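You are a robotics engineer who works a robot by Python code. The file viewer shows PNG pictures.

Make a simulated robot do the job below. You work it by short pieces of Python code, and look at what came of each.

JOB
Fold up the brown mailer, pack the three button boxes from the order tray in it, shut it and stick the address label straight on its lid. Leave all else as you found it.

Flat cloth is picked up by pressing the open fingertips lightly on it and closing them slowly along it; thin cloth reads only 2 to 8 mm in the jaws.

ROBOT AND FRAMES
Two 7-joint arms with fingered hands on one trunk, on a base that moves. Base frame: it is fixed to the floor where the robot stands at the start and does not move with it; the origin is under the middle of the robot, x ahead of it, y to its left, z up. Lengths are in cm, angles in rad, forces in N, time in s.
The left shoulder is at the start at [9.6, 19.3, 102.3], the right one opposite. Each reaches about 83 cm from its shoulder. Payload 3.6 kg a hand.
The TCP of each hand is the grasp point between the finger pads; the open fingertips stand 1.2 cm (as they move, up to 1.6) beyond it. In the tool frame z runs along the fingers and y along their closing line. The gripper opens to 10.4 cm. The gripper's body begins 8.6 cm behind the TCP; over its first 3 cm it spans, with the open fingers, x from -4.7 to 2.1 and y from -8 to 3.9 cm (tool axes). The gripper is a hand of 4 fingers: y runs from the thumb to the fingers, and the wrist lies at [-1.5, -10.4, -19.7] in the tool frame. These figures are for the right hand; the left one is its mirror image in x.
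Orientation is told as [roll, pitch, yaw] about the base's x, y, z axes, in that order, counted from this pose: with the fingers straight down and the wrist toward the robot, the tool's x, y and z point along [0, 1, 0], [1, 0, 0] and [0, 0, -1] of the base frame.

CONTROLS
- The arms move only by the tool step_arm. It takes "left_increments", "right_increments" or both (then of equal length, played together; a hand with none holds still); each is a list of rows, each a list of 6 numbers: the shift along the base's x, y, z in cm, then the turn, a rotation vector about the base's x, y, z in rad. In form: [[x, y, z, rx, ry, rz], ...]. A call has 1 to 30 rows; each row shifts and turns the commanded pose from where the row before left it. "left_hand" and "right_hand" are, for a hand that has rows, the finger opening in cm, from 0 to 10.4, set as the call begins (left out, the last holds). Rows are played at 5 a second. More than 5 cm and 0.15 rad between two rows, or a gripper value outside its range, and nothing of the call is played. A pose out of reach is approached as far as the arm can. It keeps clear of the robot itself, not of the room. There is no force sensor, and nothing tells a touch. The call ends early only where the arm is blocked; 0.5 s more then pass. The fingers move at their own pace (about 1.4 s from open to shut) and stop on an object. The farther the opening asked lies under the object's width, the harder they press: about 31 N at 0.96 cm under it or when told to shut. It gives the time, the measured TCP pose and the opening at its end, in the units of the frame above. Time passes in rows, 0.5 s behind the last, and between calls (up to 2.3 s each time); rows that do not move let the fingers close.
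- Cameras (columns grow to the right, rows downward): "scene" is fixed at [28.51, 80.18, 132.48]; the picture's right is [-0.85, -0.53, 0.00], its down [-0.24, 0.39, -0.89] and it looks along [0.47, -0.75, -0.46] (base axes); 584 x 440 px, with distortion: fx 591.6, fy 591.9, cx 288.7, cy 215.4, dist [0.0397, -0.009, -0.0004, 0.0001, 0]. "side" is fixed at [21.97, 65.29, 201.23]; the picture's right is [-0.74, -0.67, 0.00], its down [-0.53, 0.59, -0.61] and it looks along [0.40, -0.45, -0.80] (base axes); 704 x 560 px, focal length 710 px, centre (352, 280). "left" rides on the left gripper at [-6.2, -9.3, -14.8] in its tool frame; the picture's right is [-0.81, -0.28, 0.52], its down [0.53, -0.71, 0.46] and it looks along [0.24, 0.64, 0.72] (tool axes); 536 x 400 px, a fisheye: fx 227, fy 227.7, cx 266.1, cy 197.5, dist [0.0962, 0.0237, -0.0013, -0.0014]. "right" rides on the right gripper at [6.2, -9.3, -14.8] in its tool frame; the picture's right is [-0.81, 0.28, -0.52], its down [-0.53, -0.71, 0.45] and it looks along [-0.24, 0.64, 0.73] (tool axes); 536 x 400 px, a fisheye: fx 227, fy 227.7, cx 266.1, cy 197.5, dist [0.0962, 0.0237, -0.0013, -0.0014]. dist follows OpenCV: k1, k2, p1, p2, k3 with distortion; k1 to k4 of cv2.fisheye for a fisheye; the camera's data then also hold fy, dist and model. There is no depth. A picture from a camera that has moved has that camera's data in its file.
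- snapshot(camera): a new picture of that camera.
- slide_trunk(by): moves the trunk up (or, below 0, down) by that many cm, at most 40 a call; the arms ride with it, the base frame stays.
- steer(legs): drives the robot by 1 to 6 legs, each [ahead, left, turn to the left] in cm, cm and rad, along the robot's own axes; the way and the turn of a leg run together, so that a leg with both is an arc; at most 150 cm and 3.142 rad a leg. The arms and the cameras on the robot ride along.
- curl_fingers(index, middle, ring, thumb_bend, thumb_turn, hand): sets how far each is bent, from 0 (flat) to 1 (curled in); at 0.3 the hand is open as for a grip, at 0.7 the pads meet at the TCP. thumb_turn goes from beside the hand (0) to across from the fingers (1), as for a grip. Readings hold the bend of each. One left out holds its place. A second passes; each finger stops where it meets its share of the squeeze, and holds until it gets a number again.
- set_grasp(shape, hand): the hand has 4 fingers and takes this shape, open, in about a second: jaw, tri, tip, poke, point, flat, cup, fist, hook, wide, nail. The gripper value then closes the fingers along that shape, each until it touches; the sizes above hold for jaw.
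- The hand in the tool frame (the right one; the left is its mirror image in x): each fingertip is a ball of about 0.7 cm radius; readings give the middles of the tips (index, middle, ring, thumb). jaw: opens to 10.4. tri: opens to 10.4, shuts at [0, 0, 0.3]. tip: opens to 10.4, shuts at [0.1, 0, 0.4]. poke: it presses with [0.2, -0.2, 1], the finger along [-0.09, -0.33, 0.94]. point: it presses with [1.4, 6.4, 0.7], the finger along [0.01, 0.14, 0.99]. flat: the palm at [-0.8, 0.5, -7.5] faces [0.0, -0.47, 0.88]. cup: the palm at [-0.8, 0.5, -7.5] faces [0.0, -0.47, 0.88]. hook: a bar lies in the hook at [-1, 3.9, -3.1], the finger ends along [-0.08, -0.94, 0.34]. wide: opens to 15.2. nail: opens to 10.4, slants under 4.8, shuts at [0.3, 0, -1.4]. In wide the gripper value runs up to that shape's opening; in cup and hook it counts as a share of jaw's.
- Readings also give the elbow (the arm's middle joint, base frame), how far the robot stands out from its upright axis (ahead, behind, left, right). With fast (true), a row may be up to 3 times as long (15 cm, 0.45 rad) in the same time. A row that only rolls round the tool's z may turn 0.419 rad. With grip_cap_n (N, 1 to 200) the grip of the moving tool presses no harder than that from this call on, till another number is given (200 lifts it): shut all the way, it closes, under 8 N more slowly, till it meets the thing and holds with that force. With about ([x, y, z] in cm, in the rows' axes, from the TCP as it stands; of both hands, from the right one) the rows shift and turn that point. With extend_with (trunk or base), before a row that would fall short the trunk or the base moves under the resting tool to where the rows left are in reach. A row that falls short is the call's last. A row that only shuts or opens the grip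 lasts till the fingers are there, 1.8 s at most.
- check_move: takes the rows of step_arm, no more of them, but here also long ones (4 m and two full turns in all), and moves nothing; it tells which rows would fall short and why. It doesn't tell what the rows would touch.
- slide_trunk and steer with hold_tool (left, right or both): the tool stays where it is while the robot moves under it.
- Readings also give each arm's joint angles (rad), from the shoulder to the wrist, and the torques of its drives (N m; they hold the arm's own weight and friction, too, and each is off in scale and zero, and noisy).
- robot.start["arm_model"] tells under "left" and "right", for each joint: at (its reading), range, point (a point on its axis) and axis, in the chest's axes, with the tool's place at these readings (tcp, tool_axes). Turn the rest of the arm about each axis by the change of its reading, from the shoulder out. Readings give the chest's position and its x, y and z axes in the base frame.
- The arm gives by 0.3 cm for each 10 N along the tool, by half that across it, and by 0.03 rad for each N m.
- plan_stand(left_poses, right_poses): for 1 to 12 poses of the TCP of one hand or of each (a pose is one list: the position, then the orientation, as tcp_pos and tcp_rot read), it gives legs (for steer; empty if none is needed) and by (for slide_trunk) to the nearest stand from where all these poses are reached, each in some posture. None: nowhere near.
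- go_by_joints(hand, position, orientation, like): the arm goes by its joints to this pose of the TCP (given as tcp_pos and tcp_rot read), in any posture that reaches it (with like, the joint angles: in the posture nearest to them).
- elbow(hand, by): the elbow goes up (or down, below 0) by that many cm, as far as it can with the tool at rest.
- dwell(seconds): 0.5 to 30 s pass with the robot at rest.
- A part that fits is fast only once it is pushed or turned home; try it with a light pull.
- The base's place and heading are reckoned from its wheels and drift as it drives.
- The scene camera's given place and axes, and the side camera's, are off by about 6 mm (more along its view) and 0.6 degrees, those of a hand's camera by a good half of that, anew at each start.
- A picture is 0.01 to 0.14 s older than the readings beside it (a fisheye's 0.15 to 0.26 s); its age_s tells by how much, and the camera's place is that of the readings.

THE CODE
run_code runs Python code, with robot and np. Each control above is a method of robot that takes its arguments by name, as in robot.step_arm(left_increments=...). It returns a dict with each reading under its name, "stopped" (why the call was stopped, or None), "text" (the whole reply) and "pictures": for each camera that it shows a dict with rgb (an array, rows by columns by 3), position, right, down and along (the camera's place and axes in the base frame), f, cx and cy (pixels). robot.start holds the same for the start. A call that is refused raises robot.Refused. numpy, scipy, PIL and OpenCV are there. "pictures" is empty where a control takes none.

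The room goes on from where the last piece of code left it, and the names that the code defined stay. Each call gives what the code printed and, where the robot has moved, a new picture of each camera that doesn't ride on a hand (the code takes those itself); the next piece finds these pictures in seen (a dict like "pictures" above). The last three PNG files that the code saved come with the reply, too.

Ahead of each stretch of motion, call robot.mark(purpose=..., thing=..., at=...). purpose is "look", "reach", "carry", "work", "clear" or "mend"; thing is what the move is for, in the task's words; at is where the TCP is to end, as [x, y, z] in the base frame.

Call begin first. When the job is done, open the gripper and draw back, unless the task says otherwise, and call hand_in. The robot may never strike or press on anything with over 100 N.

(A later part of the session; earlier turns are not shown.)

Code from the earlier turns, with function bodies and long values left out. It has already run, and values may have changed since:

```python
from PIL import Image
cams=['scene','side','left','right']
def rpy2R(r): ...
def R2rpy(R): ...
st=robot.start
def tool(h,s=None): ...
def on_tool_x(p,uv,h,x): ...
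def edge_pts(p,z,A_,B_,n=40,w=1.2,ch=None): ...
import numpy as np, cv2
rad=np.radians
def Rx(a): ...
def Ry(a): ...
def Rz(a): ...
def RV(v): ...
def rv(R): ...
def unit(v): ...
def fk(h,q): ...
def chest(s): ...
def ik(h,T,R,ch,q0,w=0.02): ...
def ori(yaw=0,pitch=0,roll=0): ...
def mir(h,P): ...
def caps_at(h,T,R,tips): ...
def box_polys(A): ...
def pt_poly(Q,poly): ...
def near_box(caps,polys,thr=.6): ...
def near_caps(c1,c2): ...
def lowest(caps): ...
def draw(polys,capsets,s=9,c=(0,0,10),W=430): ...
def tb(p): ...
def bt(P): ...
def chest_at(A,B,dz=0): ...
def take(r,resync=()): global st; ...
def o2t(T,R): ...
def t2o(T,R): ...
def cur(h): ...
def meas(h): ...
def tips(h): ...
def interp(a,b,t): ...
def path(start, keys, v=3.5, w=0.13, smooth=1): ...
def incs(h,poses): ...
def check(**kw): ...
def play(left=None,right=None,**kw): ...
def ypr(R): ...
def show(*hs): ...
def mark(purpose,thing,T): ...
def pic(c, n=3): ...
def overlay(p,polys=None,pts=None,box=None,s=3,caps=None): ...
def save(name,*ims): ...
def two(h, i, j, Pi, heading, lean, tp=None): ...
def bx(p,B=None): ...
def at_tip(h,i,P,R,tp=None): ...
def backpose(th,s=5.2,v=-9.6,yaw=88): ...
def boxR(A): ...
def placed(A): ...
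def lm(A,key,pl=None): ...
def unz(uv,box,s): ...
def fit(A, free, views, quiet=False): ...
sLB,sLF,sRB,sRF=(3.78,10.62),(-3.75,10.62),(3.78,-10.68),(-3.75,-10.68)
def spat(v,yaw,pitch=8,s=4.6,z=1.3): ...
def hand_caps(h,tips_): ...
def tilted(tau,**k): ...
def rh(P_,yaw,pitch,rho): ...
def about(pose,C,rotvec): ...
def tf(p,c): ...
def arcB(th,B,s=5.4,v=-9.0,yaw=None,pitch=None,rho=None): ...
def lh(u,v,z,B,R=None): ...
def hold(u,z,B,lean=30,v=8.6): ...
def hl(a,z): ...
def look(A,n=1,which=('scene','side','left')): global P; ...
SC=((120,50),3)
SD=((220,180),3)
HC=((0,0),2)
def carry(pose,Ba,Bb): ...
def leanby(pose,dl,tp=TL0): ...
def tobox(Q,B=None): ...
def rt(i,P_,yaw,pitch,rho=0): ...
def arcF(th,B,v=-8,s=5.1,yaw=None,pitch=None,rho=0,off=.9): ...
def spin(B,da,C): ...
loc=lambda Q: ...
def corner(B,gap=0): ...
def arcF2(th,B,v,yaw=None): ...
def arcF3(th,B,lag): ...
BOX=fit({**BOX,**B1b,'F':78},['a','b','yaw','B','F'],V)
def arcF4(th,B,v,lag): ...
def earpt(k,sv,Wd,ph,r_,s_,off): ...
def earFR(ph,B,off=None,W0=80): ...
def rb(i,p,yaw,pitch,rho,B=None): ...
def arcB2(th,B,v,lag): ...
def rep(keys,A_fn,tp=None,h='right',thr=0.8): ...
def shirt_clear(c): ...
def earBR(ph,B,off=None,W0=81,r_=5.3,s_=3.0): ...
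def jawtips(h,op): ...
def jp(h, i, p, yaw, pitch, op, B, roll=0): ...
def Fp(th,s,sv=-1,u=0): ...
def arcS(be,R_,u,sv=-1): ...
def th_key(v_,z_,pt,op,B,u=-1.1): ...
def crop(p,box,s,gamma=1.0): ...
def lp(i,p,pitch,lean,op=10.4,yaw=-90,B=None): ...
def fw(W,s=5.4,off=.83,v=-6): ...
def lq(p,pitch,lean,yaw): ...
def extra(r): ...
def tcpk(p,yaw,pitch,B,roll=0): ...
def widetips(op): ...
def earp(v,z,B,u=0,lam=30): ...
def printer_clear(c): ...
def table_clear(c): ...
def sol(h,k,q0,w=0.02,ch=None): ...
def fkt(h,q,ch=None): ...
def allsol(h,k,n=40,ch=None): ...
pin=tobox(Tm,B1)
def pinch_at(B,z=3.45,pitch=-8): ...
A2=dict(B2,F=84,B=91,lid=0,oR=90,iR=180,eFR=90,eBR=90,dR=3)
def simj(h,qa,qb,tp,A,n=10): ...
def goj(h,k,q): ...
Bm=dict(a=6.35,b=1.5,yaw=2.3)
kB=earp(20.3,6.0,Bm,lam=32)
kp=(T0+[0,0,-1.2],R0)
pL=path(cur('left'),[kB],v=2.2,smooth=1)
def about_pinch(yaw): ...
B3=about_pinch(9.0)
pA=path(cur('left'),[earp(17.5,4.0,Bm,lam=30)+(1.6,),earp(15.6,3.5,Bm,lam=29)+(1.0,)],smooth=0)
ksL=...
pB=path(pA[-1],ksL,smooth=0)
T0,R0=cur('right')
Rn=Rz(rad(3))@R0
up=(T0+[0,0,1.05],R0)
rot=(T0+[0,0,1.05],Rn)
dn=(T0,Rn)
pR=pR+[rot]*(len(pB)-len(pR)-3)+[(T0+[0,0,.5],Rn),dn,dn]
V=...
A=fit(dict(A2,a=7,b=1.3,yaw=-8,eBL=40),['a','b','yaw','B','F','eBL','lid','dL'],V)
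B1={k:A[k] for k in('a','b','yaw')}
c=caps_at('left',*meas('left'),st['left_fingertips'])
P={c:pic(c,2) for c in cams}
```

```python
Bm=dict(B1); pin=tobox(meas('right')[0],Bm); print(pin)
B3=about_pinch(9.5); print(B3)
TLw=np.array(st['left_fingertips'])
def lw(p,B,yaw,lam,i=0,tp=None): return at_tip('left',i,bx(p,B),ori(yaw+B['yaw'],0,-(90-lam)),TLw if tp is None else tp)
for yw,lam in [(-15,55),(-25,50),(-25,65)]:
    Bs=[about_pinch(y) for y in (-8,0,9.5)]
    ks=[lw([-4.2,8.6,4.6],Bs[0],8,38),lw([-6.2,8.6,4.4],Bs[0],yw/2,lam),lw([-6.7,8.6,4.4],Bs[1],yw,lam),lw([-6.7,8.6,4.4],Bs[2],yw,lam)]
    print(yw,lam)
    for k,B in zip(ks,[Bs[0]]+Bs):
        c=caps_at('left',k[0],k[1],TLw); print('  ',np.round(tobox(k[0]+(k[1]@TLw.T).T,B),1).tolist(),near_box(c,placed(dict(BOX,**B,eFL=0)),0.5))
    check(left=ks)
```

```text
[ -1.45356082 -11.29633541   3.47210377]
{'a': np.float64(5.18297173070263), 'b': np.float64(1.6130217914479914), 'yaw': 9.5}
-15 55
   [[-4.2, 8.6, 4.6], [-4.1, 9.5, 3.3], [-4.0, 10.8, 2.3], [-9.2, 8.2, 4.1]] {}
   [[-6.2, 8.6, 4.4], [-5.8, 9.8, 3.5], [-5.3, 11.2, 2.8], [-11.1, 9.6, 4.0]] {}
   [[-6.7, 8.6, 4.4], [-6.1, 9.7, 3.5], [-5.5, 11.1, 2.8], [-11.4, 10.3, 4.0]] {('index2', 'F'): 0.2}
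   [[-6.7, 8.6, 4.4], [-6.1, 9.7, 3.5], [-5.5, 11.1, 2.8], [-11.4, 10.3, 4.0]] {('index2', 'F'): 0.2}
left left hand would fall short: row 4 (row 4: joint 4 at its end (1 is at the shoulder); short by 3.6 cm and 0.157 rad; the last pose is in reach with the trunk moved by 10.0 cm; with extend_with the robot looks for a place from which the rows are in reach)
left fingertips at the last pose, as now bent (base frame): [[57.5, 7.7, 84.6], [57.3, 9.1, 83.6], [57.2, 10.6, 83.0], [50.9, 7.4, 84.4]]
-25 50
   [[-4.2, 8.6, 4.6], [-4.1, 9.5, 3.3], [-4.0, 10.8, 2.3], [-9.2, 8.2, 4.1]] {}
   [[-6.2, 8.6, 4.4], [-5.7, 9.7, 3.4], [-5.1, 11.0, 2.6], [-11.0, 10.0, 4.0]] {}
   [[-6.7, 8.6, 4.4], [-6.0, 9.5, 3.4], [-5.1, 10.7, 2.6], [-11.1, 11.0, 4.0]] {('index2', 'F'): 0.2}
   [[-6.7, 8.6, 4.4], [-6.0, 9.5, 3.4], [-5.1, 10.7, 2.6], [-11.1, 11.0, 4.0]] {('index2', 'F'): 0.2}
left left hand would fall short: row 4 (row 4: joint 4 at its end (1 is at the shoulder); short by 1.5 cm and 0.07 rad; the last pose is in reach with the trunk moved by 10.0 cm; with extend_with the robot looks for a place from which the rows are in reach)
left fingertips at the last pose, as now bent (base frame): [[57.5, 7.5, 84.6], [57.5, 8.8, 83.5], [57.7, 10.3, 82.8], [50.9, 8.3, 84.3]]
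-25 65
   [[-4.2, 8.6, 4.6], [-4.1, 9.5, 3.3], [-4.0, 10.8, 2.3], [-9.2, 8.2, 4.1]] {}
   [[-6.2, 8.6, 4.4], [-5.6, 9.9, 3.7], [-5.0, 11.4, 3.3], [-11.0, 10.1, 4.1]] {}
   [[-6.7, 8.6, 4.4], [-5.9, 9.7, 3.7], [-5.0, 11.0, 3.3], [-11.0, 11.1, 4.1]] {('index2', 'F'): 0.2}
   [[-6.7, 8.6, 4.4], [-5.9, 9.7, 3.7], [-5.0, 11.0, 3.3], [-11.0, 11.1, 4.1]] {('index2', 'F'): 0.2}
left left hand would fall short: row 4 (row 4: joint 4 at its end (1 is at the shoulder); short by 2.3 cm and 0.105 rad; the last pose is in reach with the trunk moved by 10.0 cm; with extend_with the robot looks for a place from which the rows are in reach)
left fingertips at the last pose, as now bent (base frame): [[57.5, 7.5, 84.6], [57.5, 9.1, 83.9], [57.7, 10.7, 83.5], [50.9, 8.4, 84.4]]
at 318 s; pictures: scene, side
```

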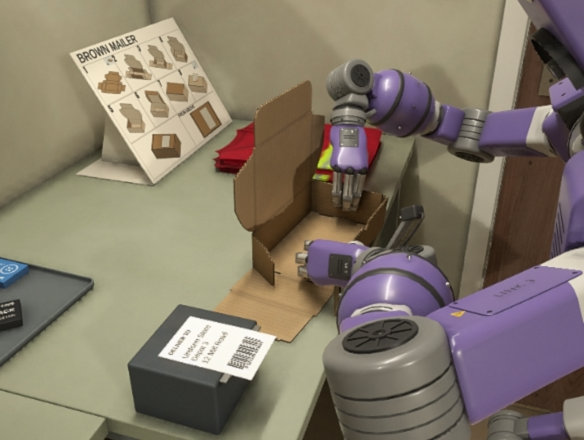

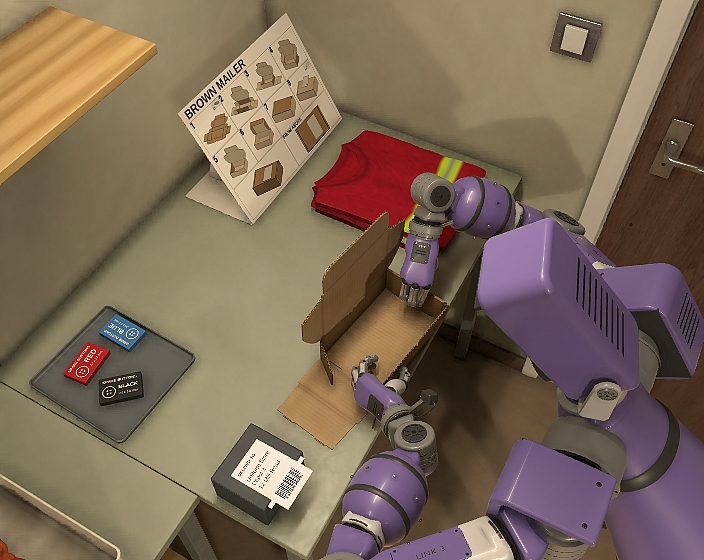

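```python
Bs=[about_pinch(y) for y in (-8,-2,4,9.5)]
ks=[lw([-4.4,8.4,4.7],Bs[0],8,40),lw([-6.0,8.2,4.5],Bs[0],-8,50),lw([-6.7,8.2,4.4],Bs[1],-22,52),lw([-6.7,8.2,4.4],Bs[2],-34,52),lw([-6.7,8.2,4.4],Bs[3],-44,52)]
for k,B in zip(ks,[Bs[0]]+Bs):
    c=caps_at('left',k[0],k[1],TLw); print('  ',np.round(tobox(k[0]+(k[1]@TLw.T).T,B),1).tolist(),near_box(c,placed(dict(BOX,**B,eFL=0)),0.8))
check(left=ks)
def holdR(u,z,B,lean=7,v=-9.3,op=8.0,pitch=0): return two('right',3,0,bx([u,v,z],B),90+B['yaw'],-lean,jawtips('right',op))
for ln in (7,20):
    k=holdR(-1,0.8,B3,ln); tp=jawtips('right',8.0); c=caps_at('right',k[0],k[1],tp)
    print(ypr(k[1]),np.round(tobox(k[0]+(k[1]@tp.T).T,B3),1).tolist(),near_box(c,placed(dict(BOX,**B3)),1.5))
for v in (-8,-7,-6):
    k=holdR(-1,0.8,B3,7,v,6.0); tp=jawtips('right',6.0); c=caps_at('right',k[0],k[1],tp); print(v,near_box(c,placed(dict(BOX,**B3)),1.5))
```

```text
[[-4.4, 8.4, 4.7], [-4.3, 9.4, 3.5], [-4.2, 10.6, 2.4], [-9.4, 8.0, 4.2]] {}
   [[-6.0, 8.2, 4.5], [-5.6, 9.3, 3.5], [-5.1, 10.6, 2.7], [-10.9, 9.2, 4.1]] {}
   [[-6.7, 8.2, 4.4], [-6.0, 9.2, 3.4], [-5.2, 10.4, 2.6], [-11.2, 10.4, 4.0]] {('index2', 'F'): 0.2}
   [[-6.7, 8.2, 4.4], [-5.8, 9.0, 3.4], [-4.8, 10.1, 2.6], [-10.6, 11.3, 4.0]] {('index2', 'F'): 0.2}
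   [[-6.7, 8.2, 4.4], [-5.7, 8.9, 3.4], [-4.5, 9.7, 2.6], [-10.0, 11.9, 4.0]] {('index2', 'F'): 0.2, ('thumb2', 'eFL'): 0.1}
left every row is in reach
left fingertips at the last pose, as now bent (base frame): [[57.5, 6.8, 84.6], [58.0, 8.1, 83.6], [58.6, 9.4, 82.9], [51.5, 9.7, 84.3]]
[96.   1.2 -6.9] [[-1.0, 0.2, 0.8], [0.7, 0.1, 1.0], [2.3, 0.1, 1.6], [-1.0, -9.3, 0.8]] {('index2', 'base'): -0.1, ('middle2', 'base'): 0.1, ('ring2', 'base'): 0.7, ('thumb1', 'iR'): 1.2, ('thumb2', 'base'): -0.2, ('thumb2', 'eFR'): 0.9, ('thumb2', 'eBR'): 1.4, ('thumb2', 'oR'): 1.1, ('thumb2', 'iR'): 0.5}
[ 96.4   2.  -19.9] [[-1.0, 0.2, 0.8], [0.6, 0.1, 1.3], [2.0, 0.1, 2.3], [-1.0, -9.3, 0.8]] {('index2', 'base'): -0.1, ('middle2', 'base'): 0.5, ('ring2', 'base'): 1.4, ('thumb1', 'iR'): 1.2, ('thumb2', 'base'): -0.2, ('thumb2', 'eFR'): 0.9, ('thumb2', 'eBR'): 1.4, ('thumb2', 'oR'): 1.1, ('thumb2', 'iR'): 0.5}
-8 {('index2', 'base'): -0.1, ('middle2', 'base'): 0.1, ('ring2', 'base'): 0.7, ('thumb2', 'base'): -0.2}
-7 {('index2', 'base'): -0.1, ('middle2', 'base'): 0.1, ('ring2', 'base'): 0.7, ('thumb2', 'base'): -0.2}
-6 {('index2', 'base'): -0.1, ('middle2', 'base'): 0.1, ('ring2', 'base'): 0.7, ('thumb2', 'base'): -0.2}
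at 318 s; pictures: scene, side
```

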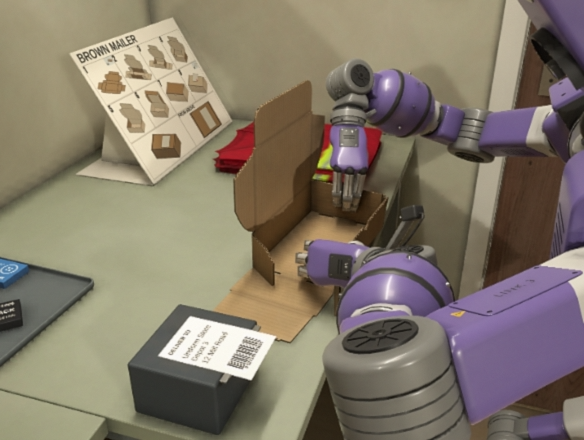

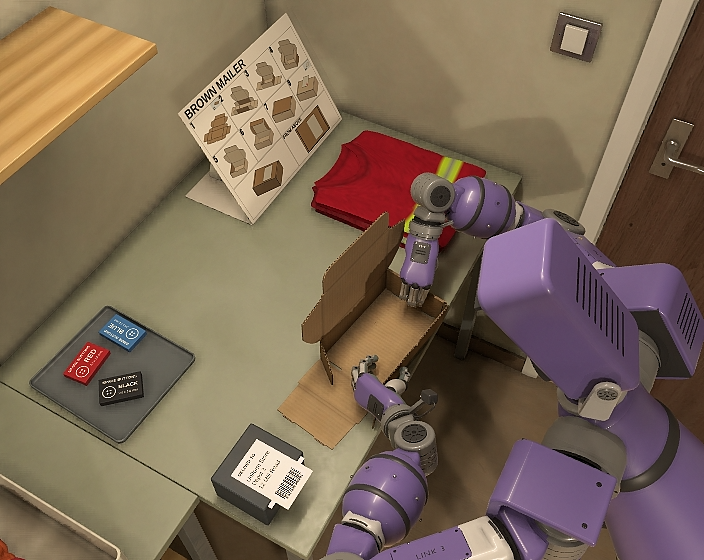

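```python
pL=path(cur('left'),ks,v=1.1,w=0.07,smooth=0)
T0,R0=cur('right'); up=(T0+[0,0,0.95],Rz(rad(-4))@R0)
pR=path(cur('right'),[up],v=0.4,smooth=0); pR=pR+[up]*(len(pL)-len(pR)); print(len(pL))
mark('mend','mailer',ks[-1][0])
r=play(left=pL,right=pR)
mark('clear','right side wall of the mailer',up[0])
r=play(right=[up]*2,right_hand=3.0)
show()
look(dict(BOX,**B3,eFL=0),which=('side','scene','left'))
```

```text
16
left tcp [-4.31 10.01  4.38] ypr [-34.3  -0.  -38. ] err [-0.03 -0.24  0.08] [-0.   0.   0.2] open 5.2 wide [0.5, 0.5, 0.5, 0.5, 1.0]
   tips [[-1.98, 7.53, 4.39], [-1.25, 8.67, 3.38], [-0.3, 9.84, 2.72], [-7.28, 11.79, 4.22]] tool [[-0.59, 3.32, 0.45], [1.1, 3.29, 0.41], [2.69, 3.41, 0.01], [-0.06, -3.45, 0.25]]
   q [-0.26, 2.389, 0.639, 2.4, 0.548, -0.115, 2.056] tq [10.17, 1.83, 5.4, -0.15, -0.09, 0.51, -0.09] elbow [-12.  49.  36.]
right tcp [ 5.45 -9.75  3.51] ypr [100.   -0.2  -0.1] err [-0.11 -0.05  0.16] [-0.1 -0.1 -0. ] open 3.48 jaw [0.57, 0.56, 0.6, 0.58, 1.0]
   tips [[4.44, -7.46, 3.13], [6.09, -7.07, 3.16], [7.88, -7.13, 3.44], [5.81, -11.81, 3.39]] tool [[0.6, 2.43, 0.37], [-1.09, 2.53, 0.35], [-2.84, 2.16, 0.07], [0.01, -2.09, 0.13]]
   q [1.522, 0.869, -0.574, 1.772, 1.782, -1.726, -0.967] tq [11.61, 3.18, 4.14, 2.72, 0.5, 0.54, -0.06] elbow [-14. -32.  11.]
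at 325 s; pictures: scene, side, a.png, b.png, c.png
```

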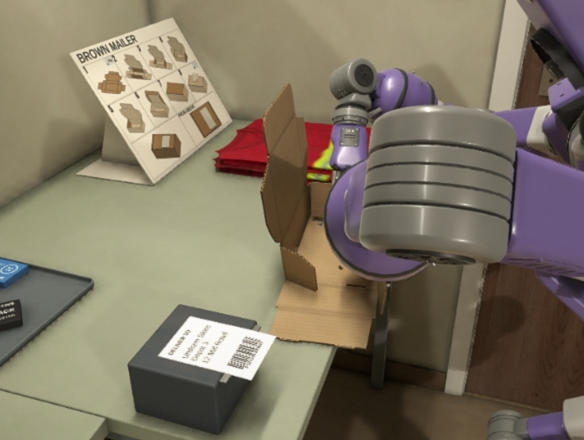

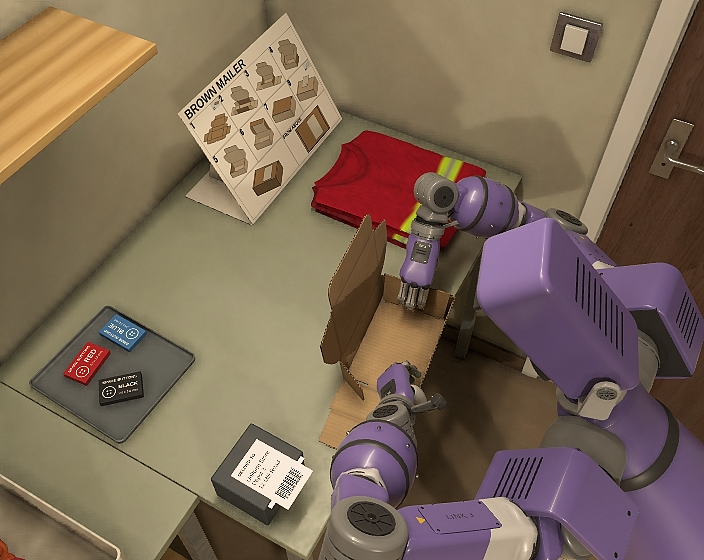

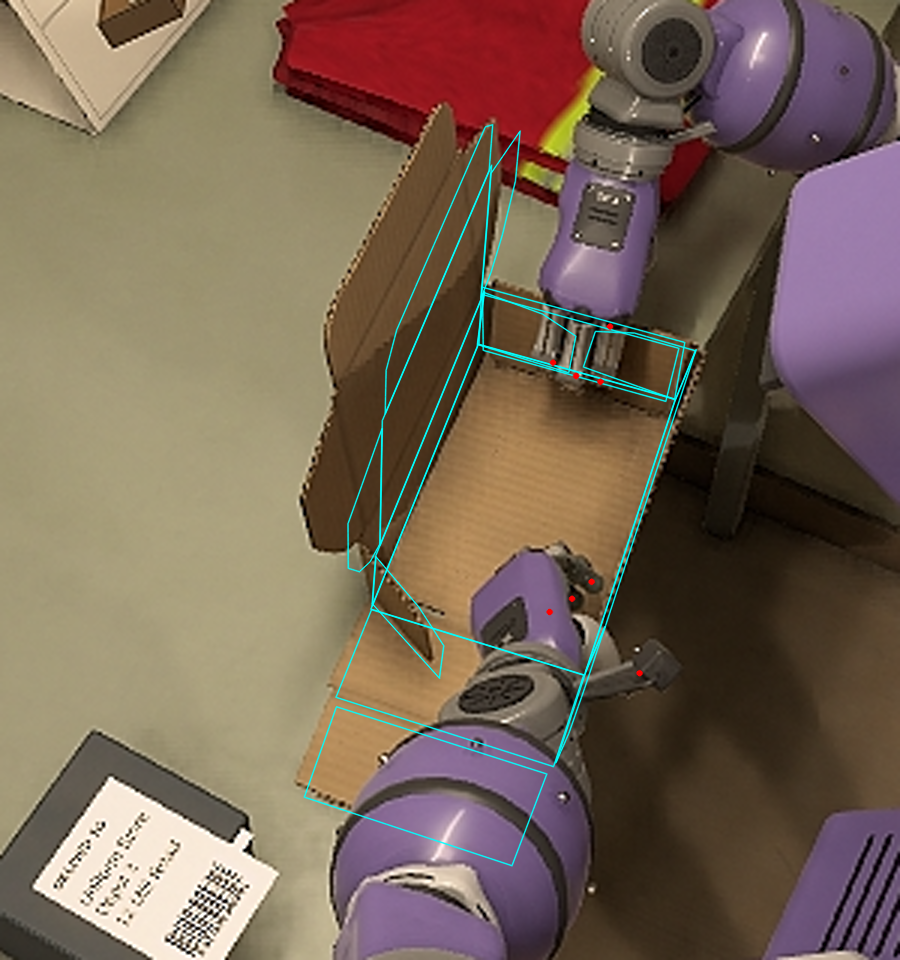

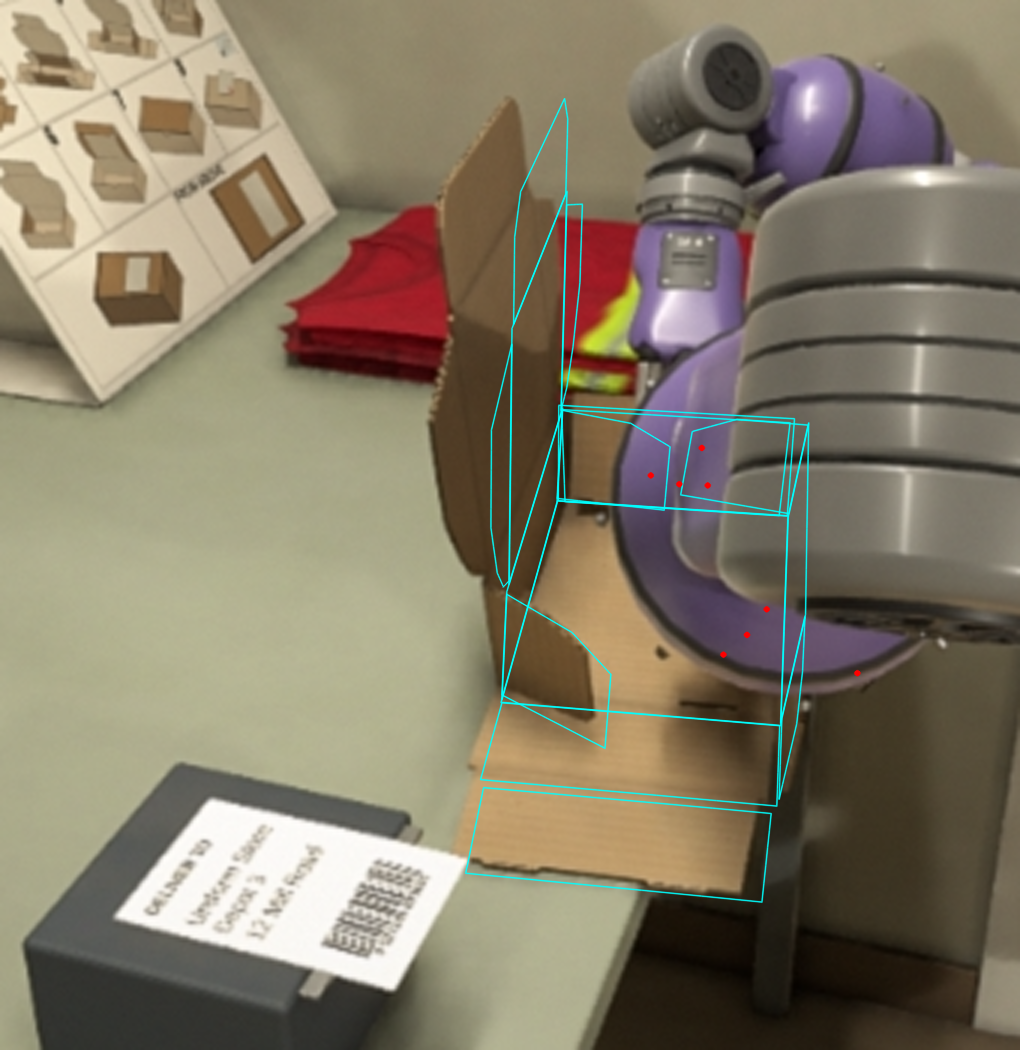

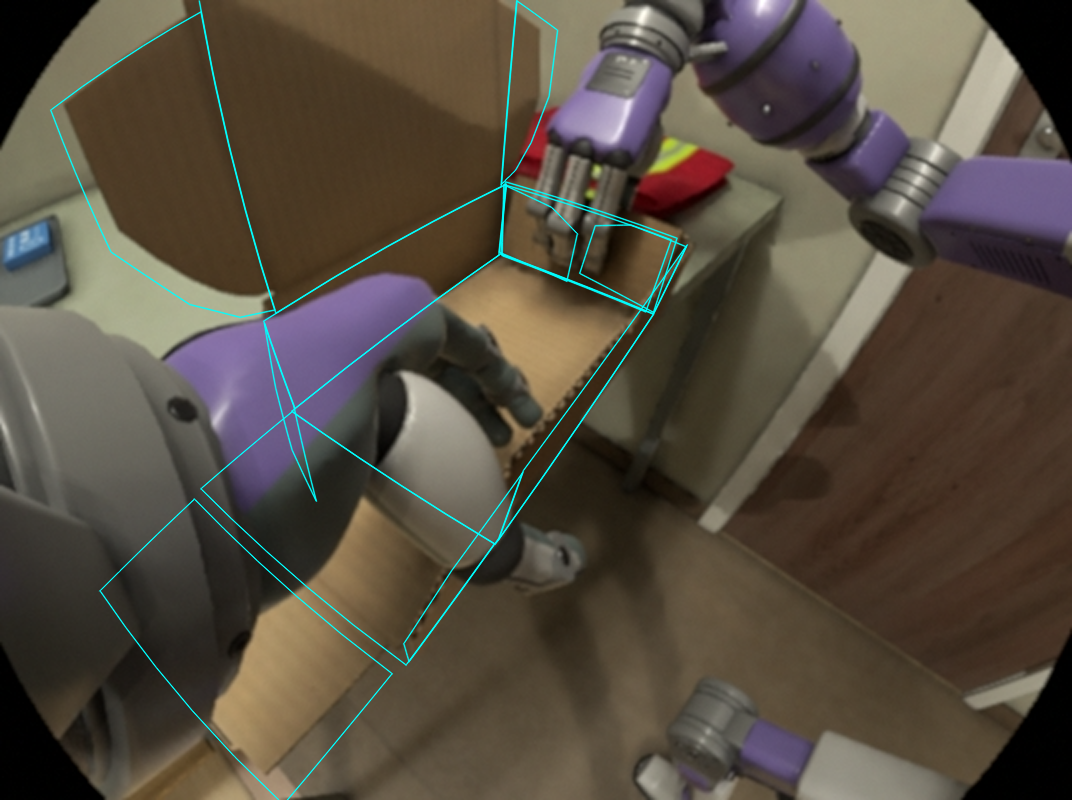

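```python
P={c:pic(c,4) for c in cams}
Image.fromarray(crop(P['right'],(0,0,536,400),2,0.6)).save('a.png')
Image.fromarray(crop(P['left'],(235,70,365,175),9,0.55)).save('b.png')
Image.fromarray(crop(P['side'],(370,260,465,335),12,0.55)).save('c.png')
```

```text
at 325 s; pictures: a.png, b.png, c.png
```

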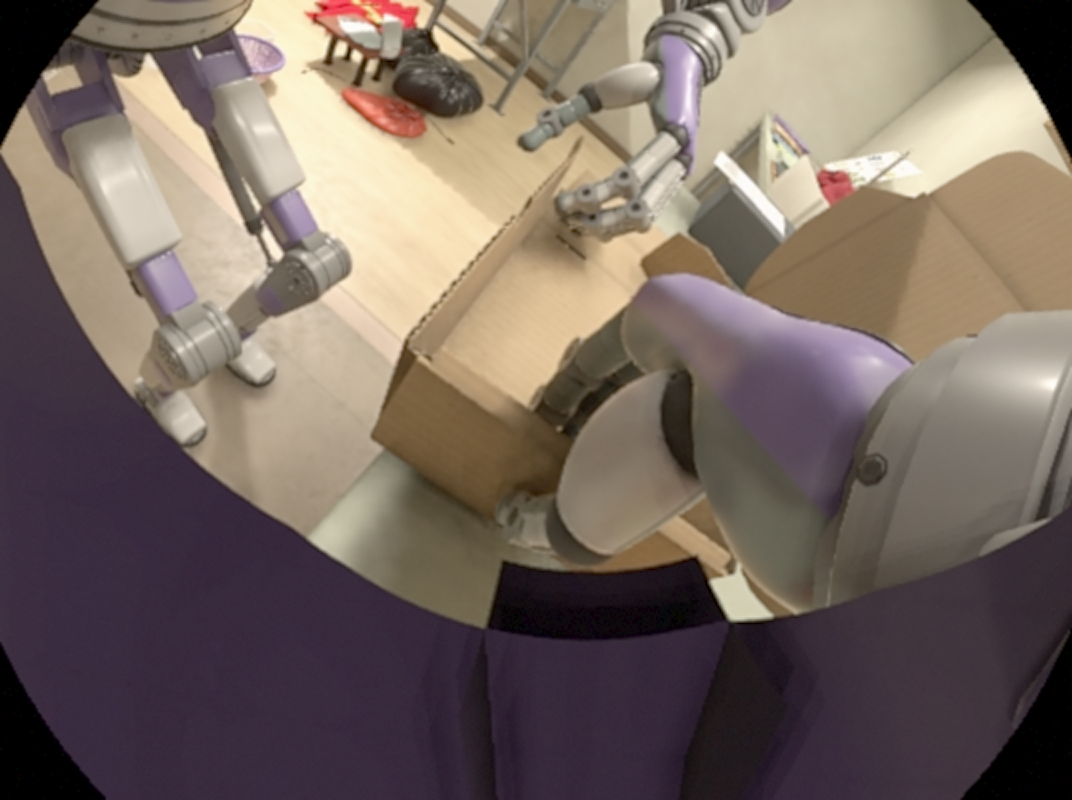

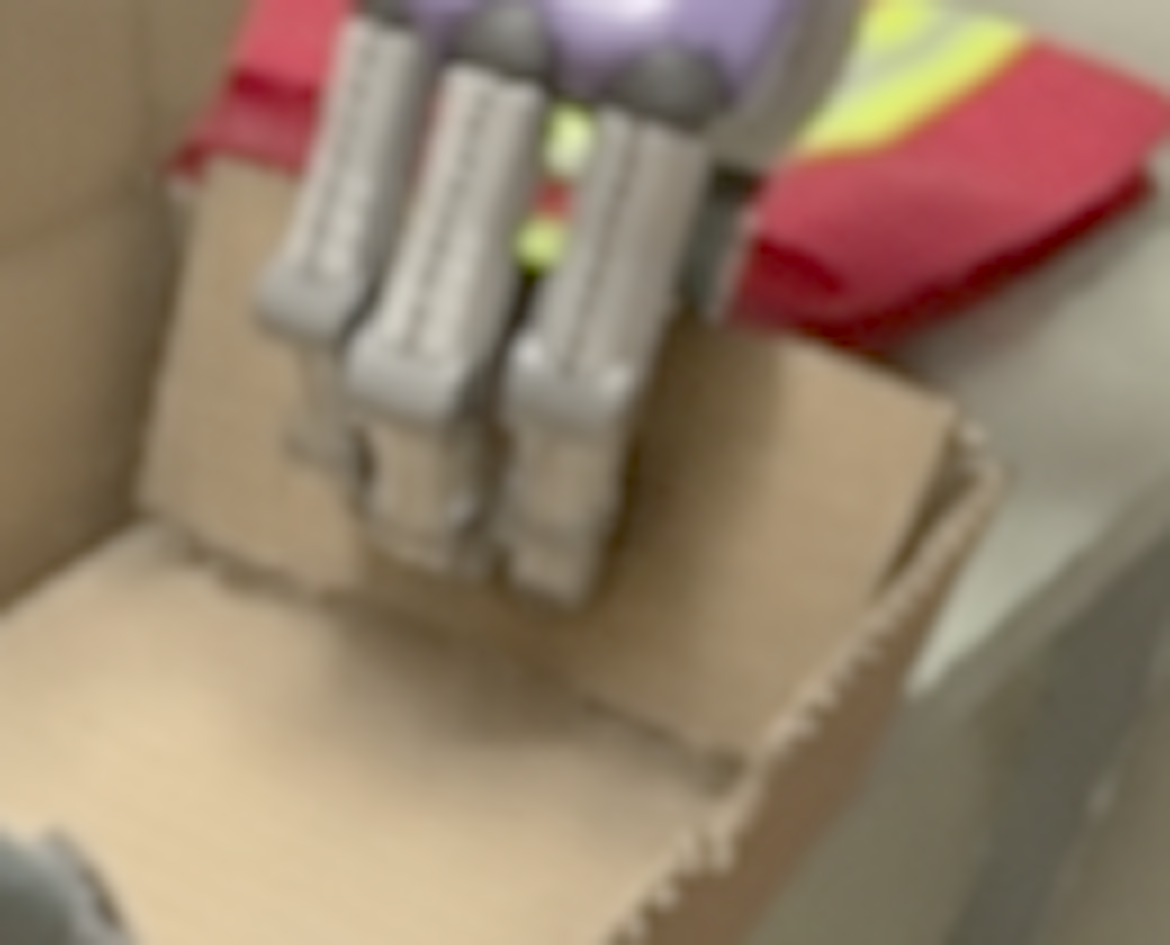

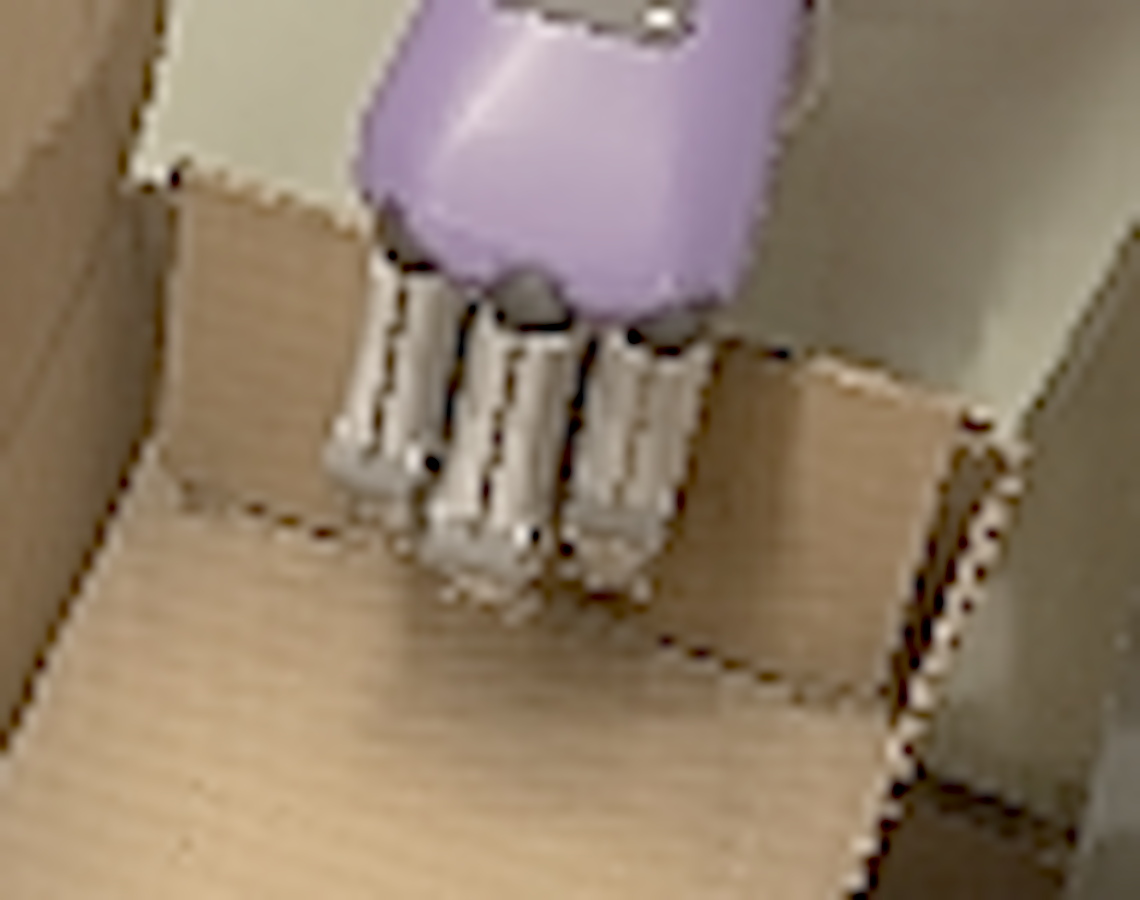

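```python
V=[(P['right'],(0,0),2,[(('base',0),(372,436)),(('F',1),(406,345)),(('eFL',3),(580,142)),(sLF,(570,247))]),
   (P['left'],(235,70),9,[(('iR',2),(138,507)),(('iR',3),(208,160)),(('iR',0),(953,403)),(('F',1),(1000,470))]),
   (P['side'],(370,260),12,[(('iR',3),(190,178)),(('iR',0),(958,412)),(('iR',2),(152,478)),(('F',1),(1020,455)),(('B',1),(135,185))]),
   (P['side'],*SD,[(('iL',2),(296,783)),(('dL',2),(301,497)),(('eBL',4),(431,659))]),
   (P['scene'],*SC,[(('iL',1),(741,892)),(sLF,(708,705)),(('B',2),(483,578)),(('eBL',4),(594,717))])]
A=fit(dict(BOX,**B3,iR=150,eFL=0,B=82),['a','b','yaw','B','F','eBL','lid','oR','iR','eFL'],V)
BOX.update(A); B1={k:A[k] for k in('a','b','yaw')}
print(np.round(tobox(tips('right')),1),np.round(tobox(tips('left')),1))
kO=lw([-6.0,11.5,12.5],B1,-50,55); kJ=lp(0,[10,17,25],42,8,1.0,-72)
ss=[s for s in allsol('left',kJ,40) if s[0][1]<1.55]
for q,e in ss: print('   ',np.round(q,2).tolist(),np.round(e).tolist())
qa=sol('left',kO,st['left_joint angles'])[0]; print(np.round(qa,2))
```

```text
{'a': 5.14, 'b': 0.97, 'yaw': 7.17, 'B': 83.31, 'F': 83.83, 'eBL': 57.8, 'lid': -0.38, 'oR': 87.52, 'iR': 162.14, 'eFL': -5.74} res cm [0.1 0.2 0.3 0.1 0.3 0.5 0.6 0.2 0.2 0.1 0.2 0.4 0.5 0.2 0.2 0.2 0.1 0.1
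 0.1 0.4]
[[ -1.7  -8.3   3.1]
 [ -0.1  -8.1   3.2]
 [  1.7  -8.4   3.4]
 [ -0.9 -12.8   3.4]] [[ -6.3   7.4   4.4]
 [ -5.4   8.4   3.4]
 [ -4.3   9.5   2.7]
 [-11.   12.3   4.2]]
    [1.51, 0.68, -0.19, 1.99, -1.61, 1.17, 2.88] [-11.0, 49.0, 9.0]
    [1.52, 0.69, -0.2, 1.99, 1.53, -1.16, -0.26] [-12.0, 49.0, 9.0]
    [1.63, 0.91, -0.45, 1.99, -1.45, 0.91, 2.87] [-14.0, 53.0, 14.0]
    [1.64, 0.93, -0.47, 1.99, -1.44, 0.89, 2.86] [-14.0, 54.0, 14.0]
    [1.66, 0.96, -0.52, 1.99, 1.72, -0.86, -0.28] [-15.0, 54.0, 15.0]
    [1.69, 0.98, -0.56, 1.99, -1.4, 0.83, 2.85] [-15.0, 54.0, 15.0]
    [1.87, 1.1, -0.83, 1.99, -1.26, 0.67, 2.79] [-16.0, 56.0, 19.0]
    [2.05, 1.15, -1.06, 1.99, -1.15, 0.58, 2.73] [-17.0, 57.0, 22.0]
    [2.07, 1.16, -1.08, 1.99, -1.14, 0.57, 2.73] [-17.0, 57.0, 22.0]
    [2.24, 1.18, -1.28, 1.99, -1.04, 0.5, 2.66] [-18.0, 57.0, 24.0]
    [2.27, 1.19, -1.32, 1.99, -1.02, 0.49, 2.64] [-18.0, 57.0, 24.0]
    [2.27, 1.19, -1.32, 1.99, 2.12, -0.49, -0.5] [-18.0, 57.0, 24.0]
    [2.28, 1.19, -1.34, 1.99, -1.01, 0.49, 2.64] [-18.0, 57.0, 24.0]
    [2.66, 1.19, -1.79, 1.99, -0.71, 0.37, 2.4] [-19.0, 57.0, 28.0]
[0.2  2.54 0.37 2.29 0.41 0.37 2.29]
at 325 s; pictures: none, as the robot has not moved
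```

```python
AA=dict(BOX)
for seed in [(1.7,0.98,-0.56,1.99,1.74,-0.83,-0.29),(1.87,1.1,-0.83,1.99,-1.26,0.67,2.79)]:
    q=sol('left',kJ,seed,0.01)[0]; print(np.round(q,2)); simj('left',qa,q,TLw,AA)
check(left=[lw([-6.0,8.6,8.5],B1,-44,52),kO])
```

```text
[ 1.69  0.98 -0.56  1.99  1.75 -0.83 -0.29]
0.0 [-3.5 13.5 12.4] elbow [-19.  46.  45.] wrist [-3. 30. 28.] (15.6, 'flange') 10.2 {}
0.1 [ 3.2 17.4 17.4] elbow [-23.  50.  44.] wrist [-3. 35. 31.] (16.6, 'heel') 15.5 {}
0.2 [ 8.  22.8 22.1] elbow [-27.  54.  41.] wrist [-4. 39. 32.] (15.0, 'thumb2') 19.7 {}
0.3 [11.1 28.7 25.5] elbow [-29.  57.  38.] wrist [-5. 43. 33.] (15.6, 'thumb2') 22.7 {}
0.4 [12.9 33.9 27.1] elbow [-31.  59.  33.] wrist [-5. 46. 33.] (16.7, 'thumb2') 24.1 {}
0.5 [14.  37.4 27. ] elbow [-31.  60.  29.] wrist [-5. 48. 32.] (16.5, 'thumb2') 23.9 {}
0.6 [14.9 38.4 25.8] elbow [-30.  61.  24.] wrist [-4. 48. 31.] (15.3, 'thumb2') 22.7 {}
0.7 [15.6 36.7 24.4] elbow [-27.  60.  20.] wrist [-3. 48. 30.] (14.0, 'thumb2') 21.4 {}
0.8 [15.8 32.7 23.5] elbow [-24.  59.  17.] wrist [-1. 46. 30.] (13.1, 'thumb2') 20.5 {}
0.9 [15.  27.  23.6] elbow [-19.  57.  16.] wrist [ 1. 43. 31.] (13.8, 'thumb2') 20.6 {}
1.0 [12.9 20.4 24.5] elbow [-15.  55.  16.] wrist [ 3. 39. 32.] (17.4, 'thumb2') 21.6 {}
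[ 1.88  1.1  -0.83  1.99 -1.26  0.67  2.79]
0.0 [-3.5 13.5 12.4] elbow [-19.  46.  45.] wrist [-3. 30. 28.] (15.6, 'flange') 10.2 {}
0.1 [-0.3 18.2 15.9] elbow [-23.  50.  44.] wrist [-3. 35. 31.] (16.0, 'heel') 14.2 {}
0.2 [ 1.6 22.7 18.8] elbow [-27.  54.  42.] wrist [-4. 40. 32.] (14.1, 'ring2') 17.0 {}
0.3 [ 2.8 26.5 20.8] elbow [-30.  56.  39.] wrist [-5. 44. 33.] (13.4, 'thumb2') 18.7 {}
0.4 [ 3.7 29.5 21.9] elbow [-32.  58.  34.] wrist [-6. 47. 33.] (12.9, 'thumb2') 19.5 {}
0.5 [ 4.7 31.2 22.2] elbow [-32.  60.  30.] wrist [-6. 49. 32.] (12.5, 'thumb2') 19.7 {}
0.6 [ 6.  31.5 22.2] elbow [-31.  61.  26.] wrist [-5. 49. 31.] (12.2, 'thumb2') 19.5 {}
0.7 [ 7.7 30.5 22.2] elbow [-28.  61.  22.] wrist [-3. 49. 30.] (12.1, 'thumb2') 19.3 {}
0.8 [ 9.6 28.2 22.5] elbow [-25.  60.  20.] wrist [-1. 46. 30.] (12.4, 'thumb2') 19.5 {}
0.9 [11.4 24.7 23.2] elbow [-21.  58.  19.] wrist [ 1. 43. 30.] (14.2, 'thumb2') 20.3 {}
1.0 [12.9 20.4 24.5] elbow [-16.  56.  19.] wrist [ 3. 39. 32.] (17.4, 'thumb2') 21.6 {}
left every row is in reach
left fingertips at the last pose, as now bent (base frame): [[57.3, 9.7, 92.7], [58.0, 10.9, 91.7], [58.9, 12.2, 91.1], [51.8, 13.5, 92.5]]
at 325 s; pictures: scene, side
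```

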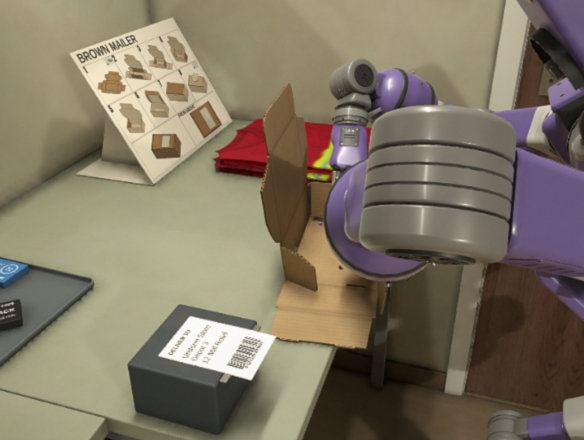

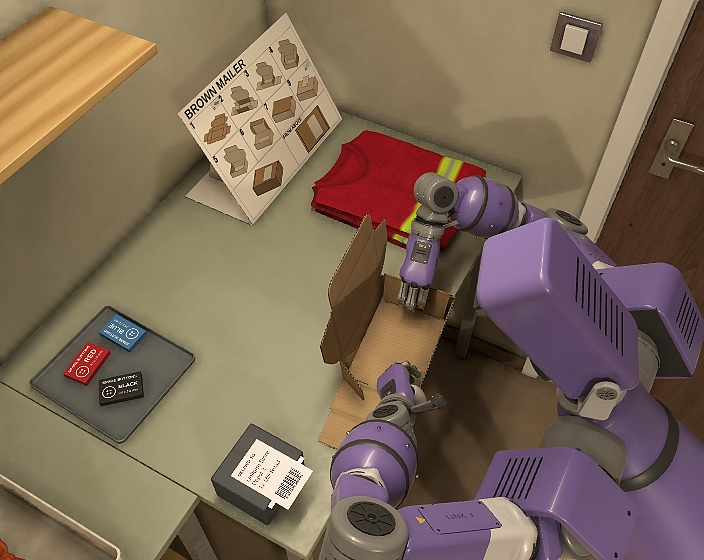

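```python
mark('mend','back wall of the mailer',kJ[0])
r=play(left=path(cur('left'),[lw([-6.1,8.6,8.5],B1,-42,52)+(2.2,),kO+(2.8,)],smooth=0))
r=goj('left',kJ,(1.69,0.98,-0.56,1.99,1.75,-0.83,-0.29)); print(extra(r))
show()
look(BOX,which=('side','scene','left'))
```

```text
(None, ['time_s: 330.5'])
left tcp [12.75 20.28 24.51] ypr [-64.6  42.1   8.1] err [0. 0. 0.] [0. 0. 0.] open 5.2 wide [0.5, 0.5, 0.5, 0.5, 1.0]
   tips [[13.48, 17.51, 26.35], [14.9, 18.41, 26.53], [16.13, 19.36, 27.07], [11.7, 22.42, 22.01]] tool [[-0.59, 3.32, 0.45], [1.1, 3.29, 0.41], [2.69, 3.41, 0.01], [-0.06, -3.45, 0.25]]
   q [2.176, 1.173, -1.189, 1.991, 2.042, -0.536, -0.431] tq [10.08, 0.25, 6.81, -0.18, 0.1, 1.05, 0.06] elbow [-17.  57.  23.]
right tcp [ 5.45 -9.74  3.54] ypr [100.   -0.2  -0.2] err [-0.12 -0.03  0.19] [-0.1 -0.3 -0. ] open 2.35 jaw [0.6, 0.59, 0.63, 0.62, 1.0]
   tips [[4.68, -7.79, 3.11], [6.21, -7.4, 3.12], [7.84, -7.68, 3.54], [5.8, -11.56, 3.28]] tool [[0.42, 2.05, 0.42], [-1.16, 2.17, 0.42], [-2.71, 1.61, 0.01], [-0.03, -1.85, 0.27]]
   q [1.538, 0.869, -0.569, 1.777, 1.792, -1.737, -0.953] tq [11.43, 2.99, 4.05, 2.42, 0.41, 0.48, 0.04] elbow [-14. -32.  11.]
at 331 s; pictures: scene, side, a.png, b.png, c.png
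```

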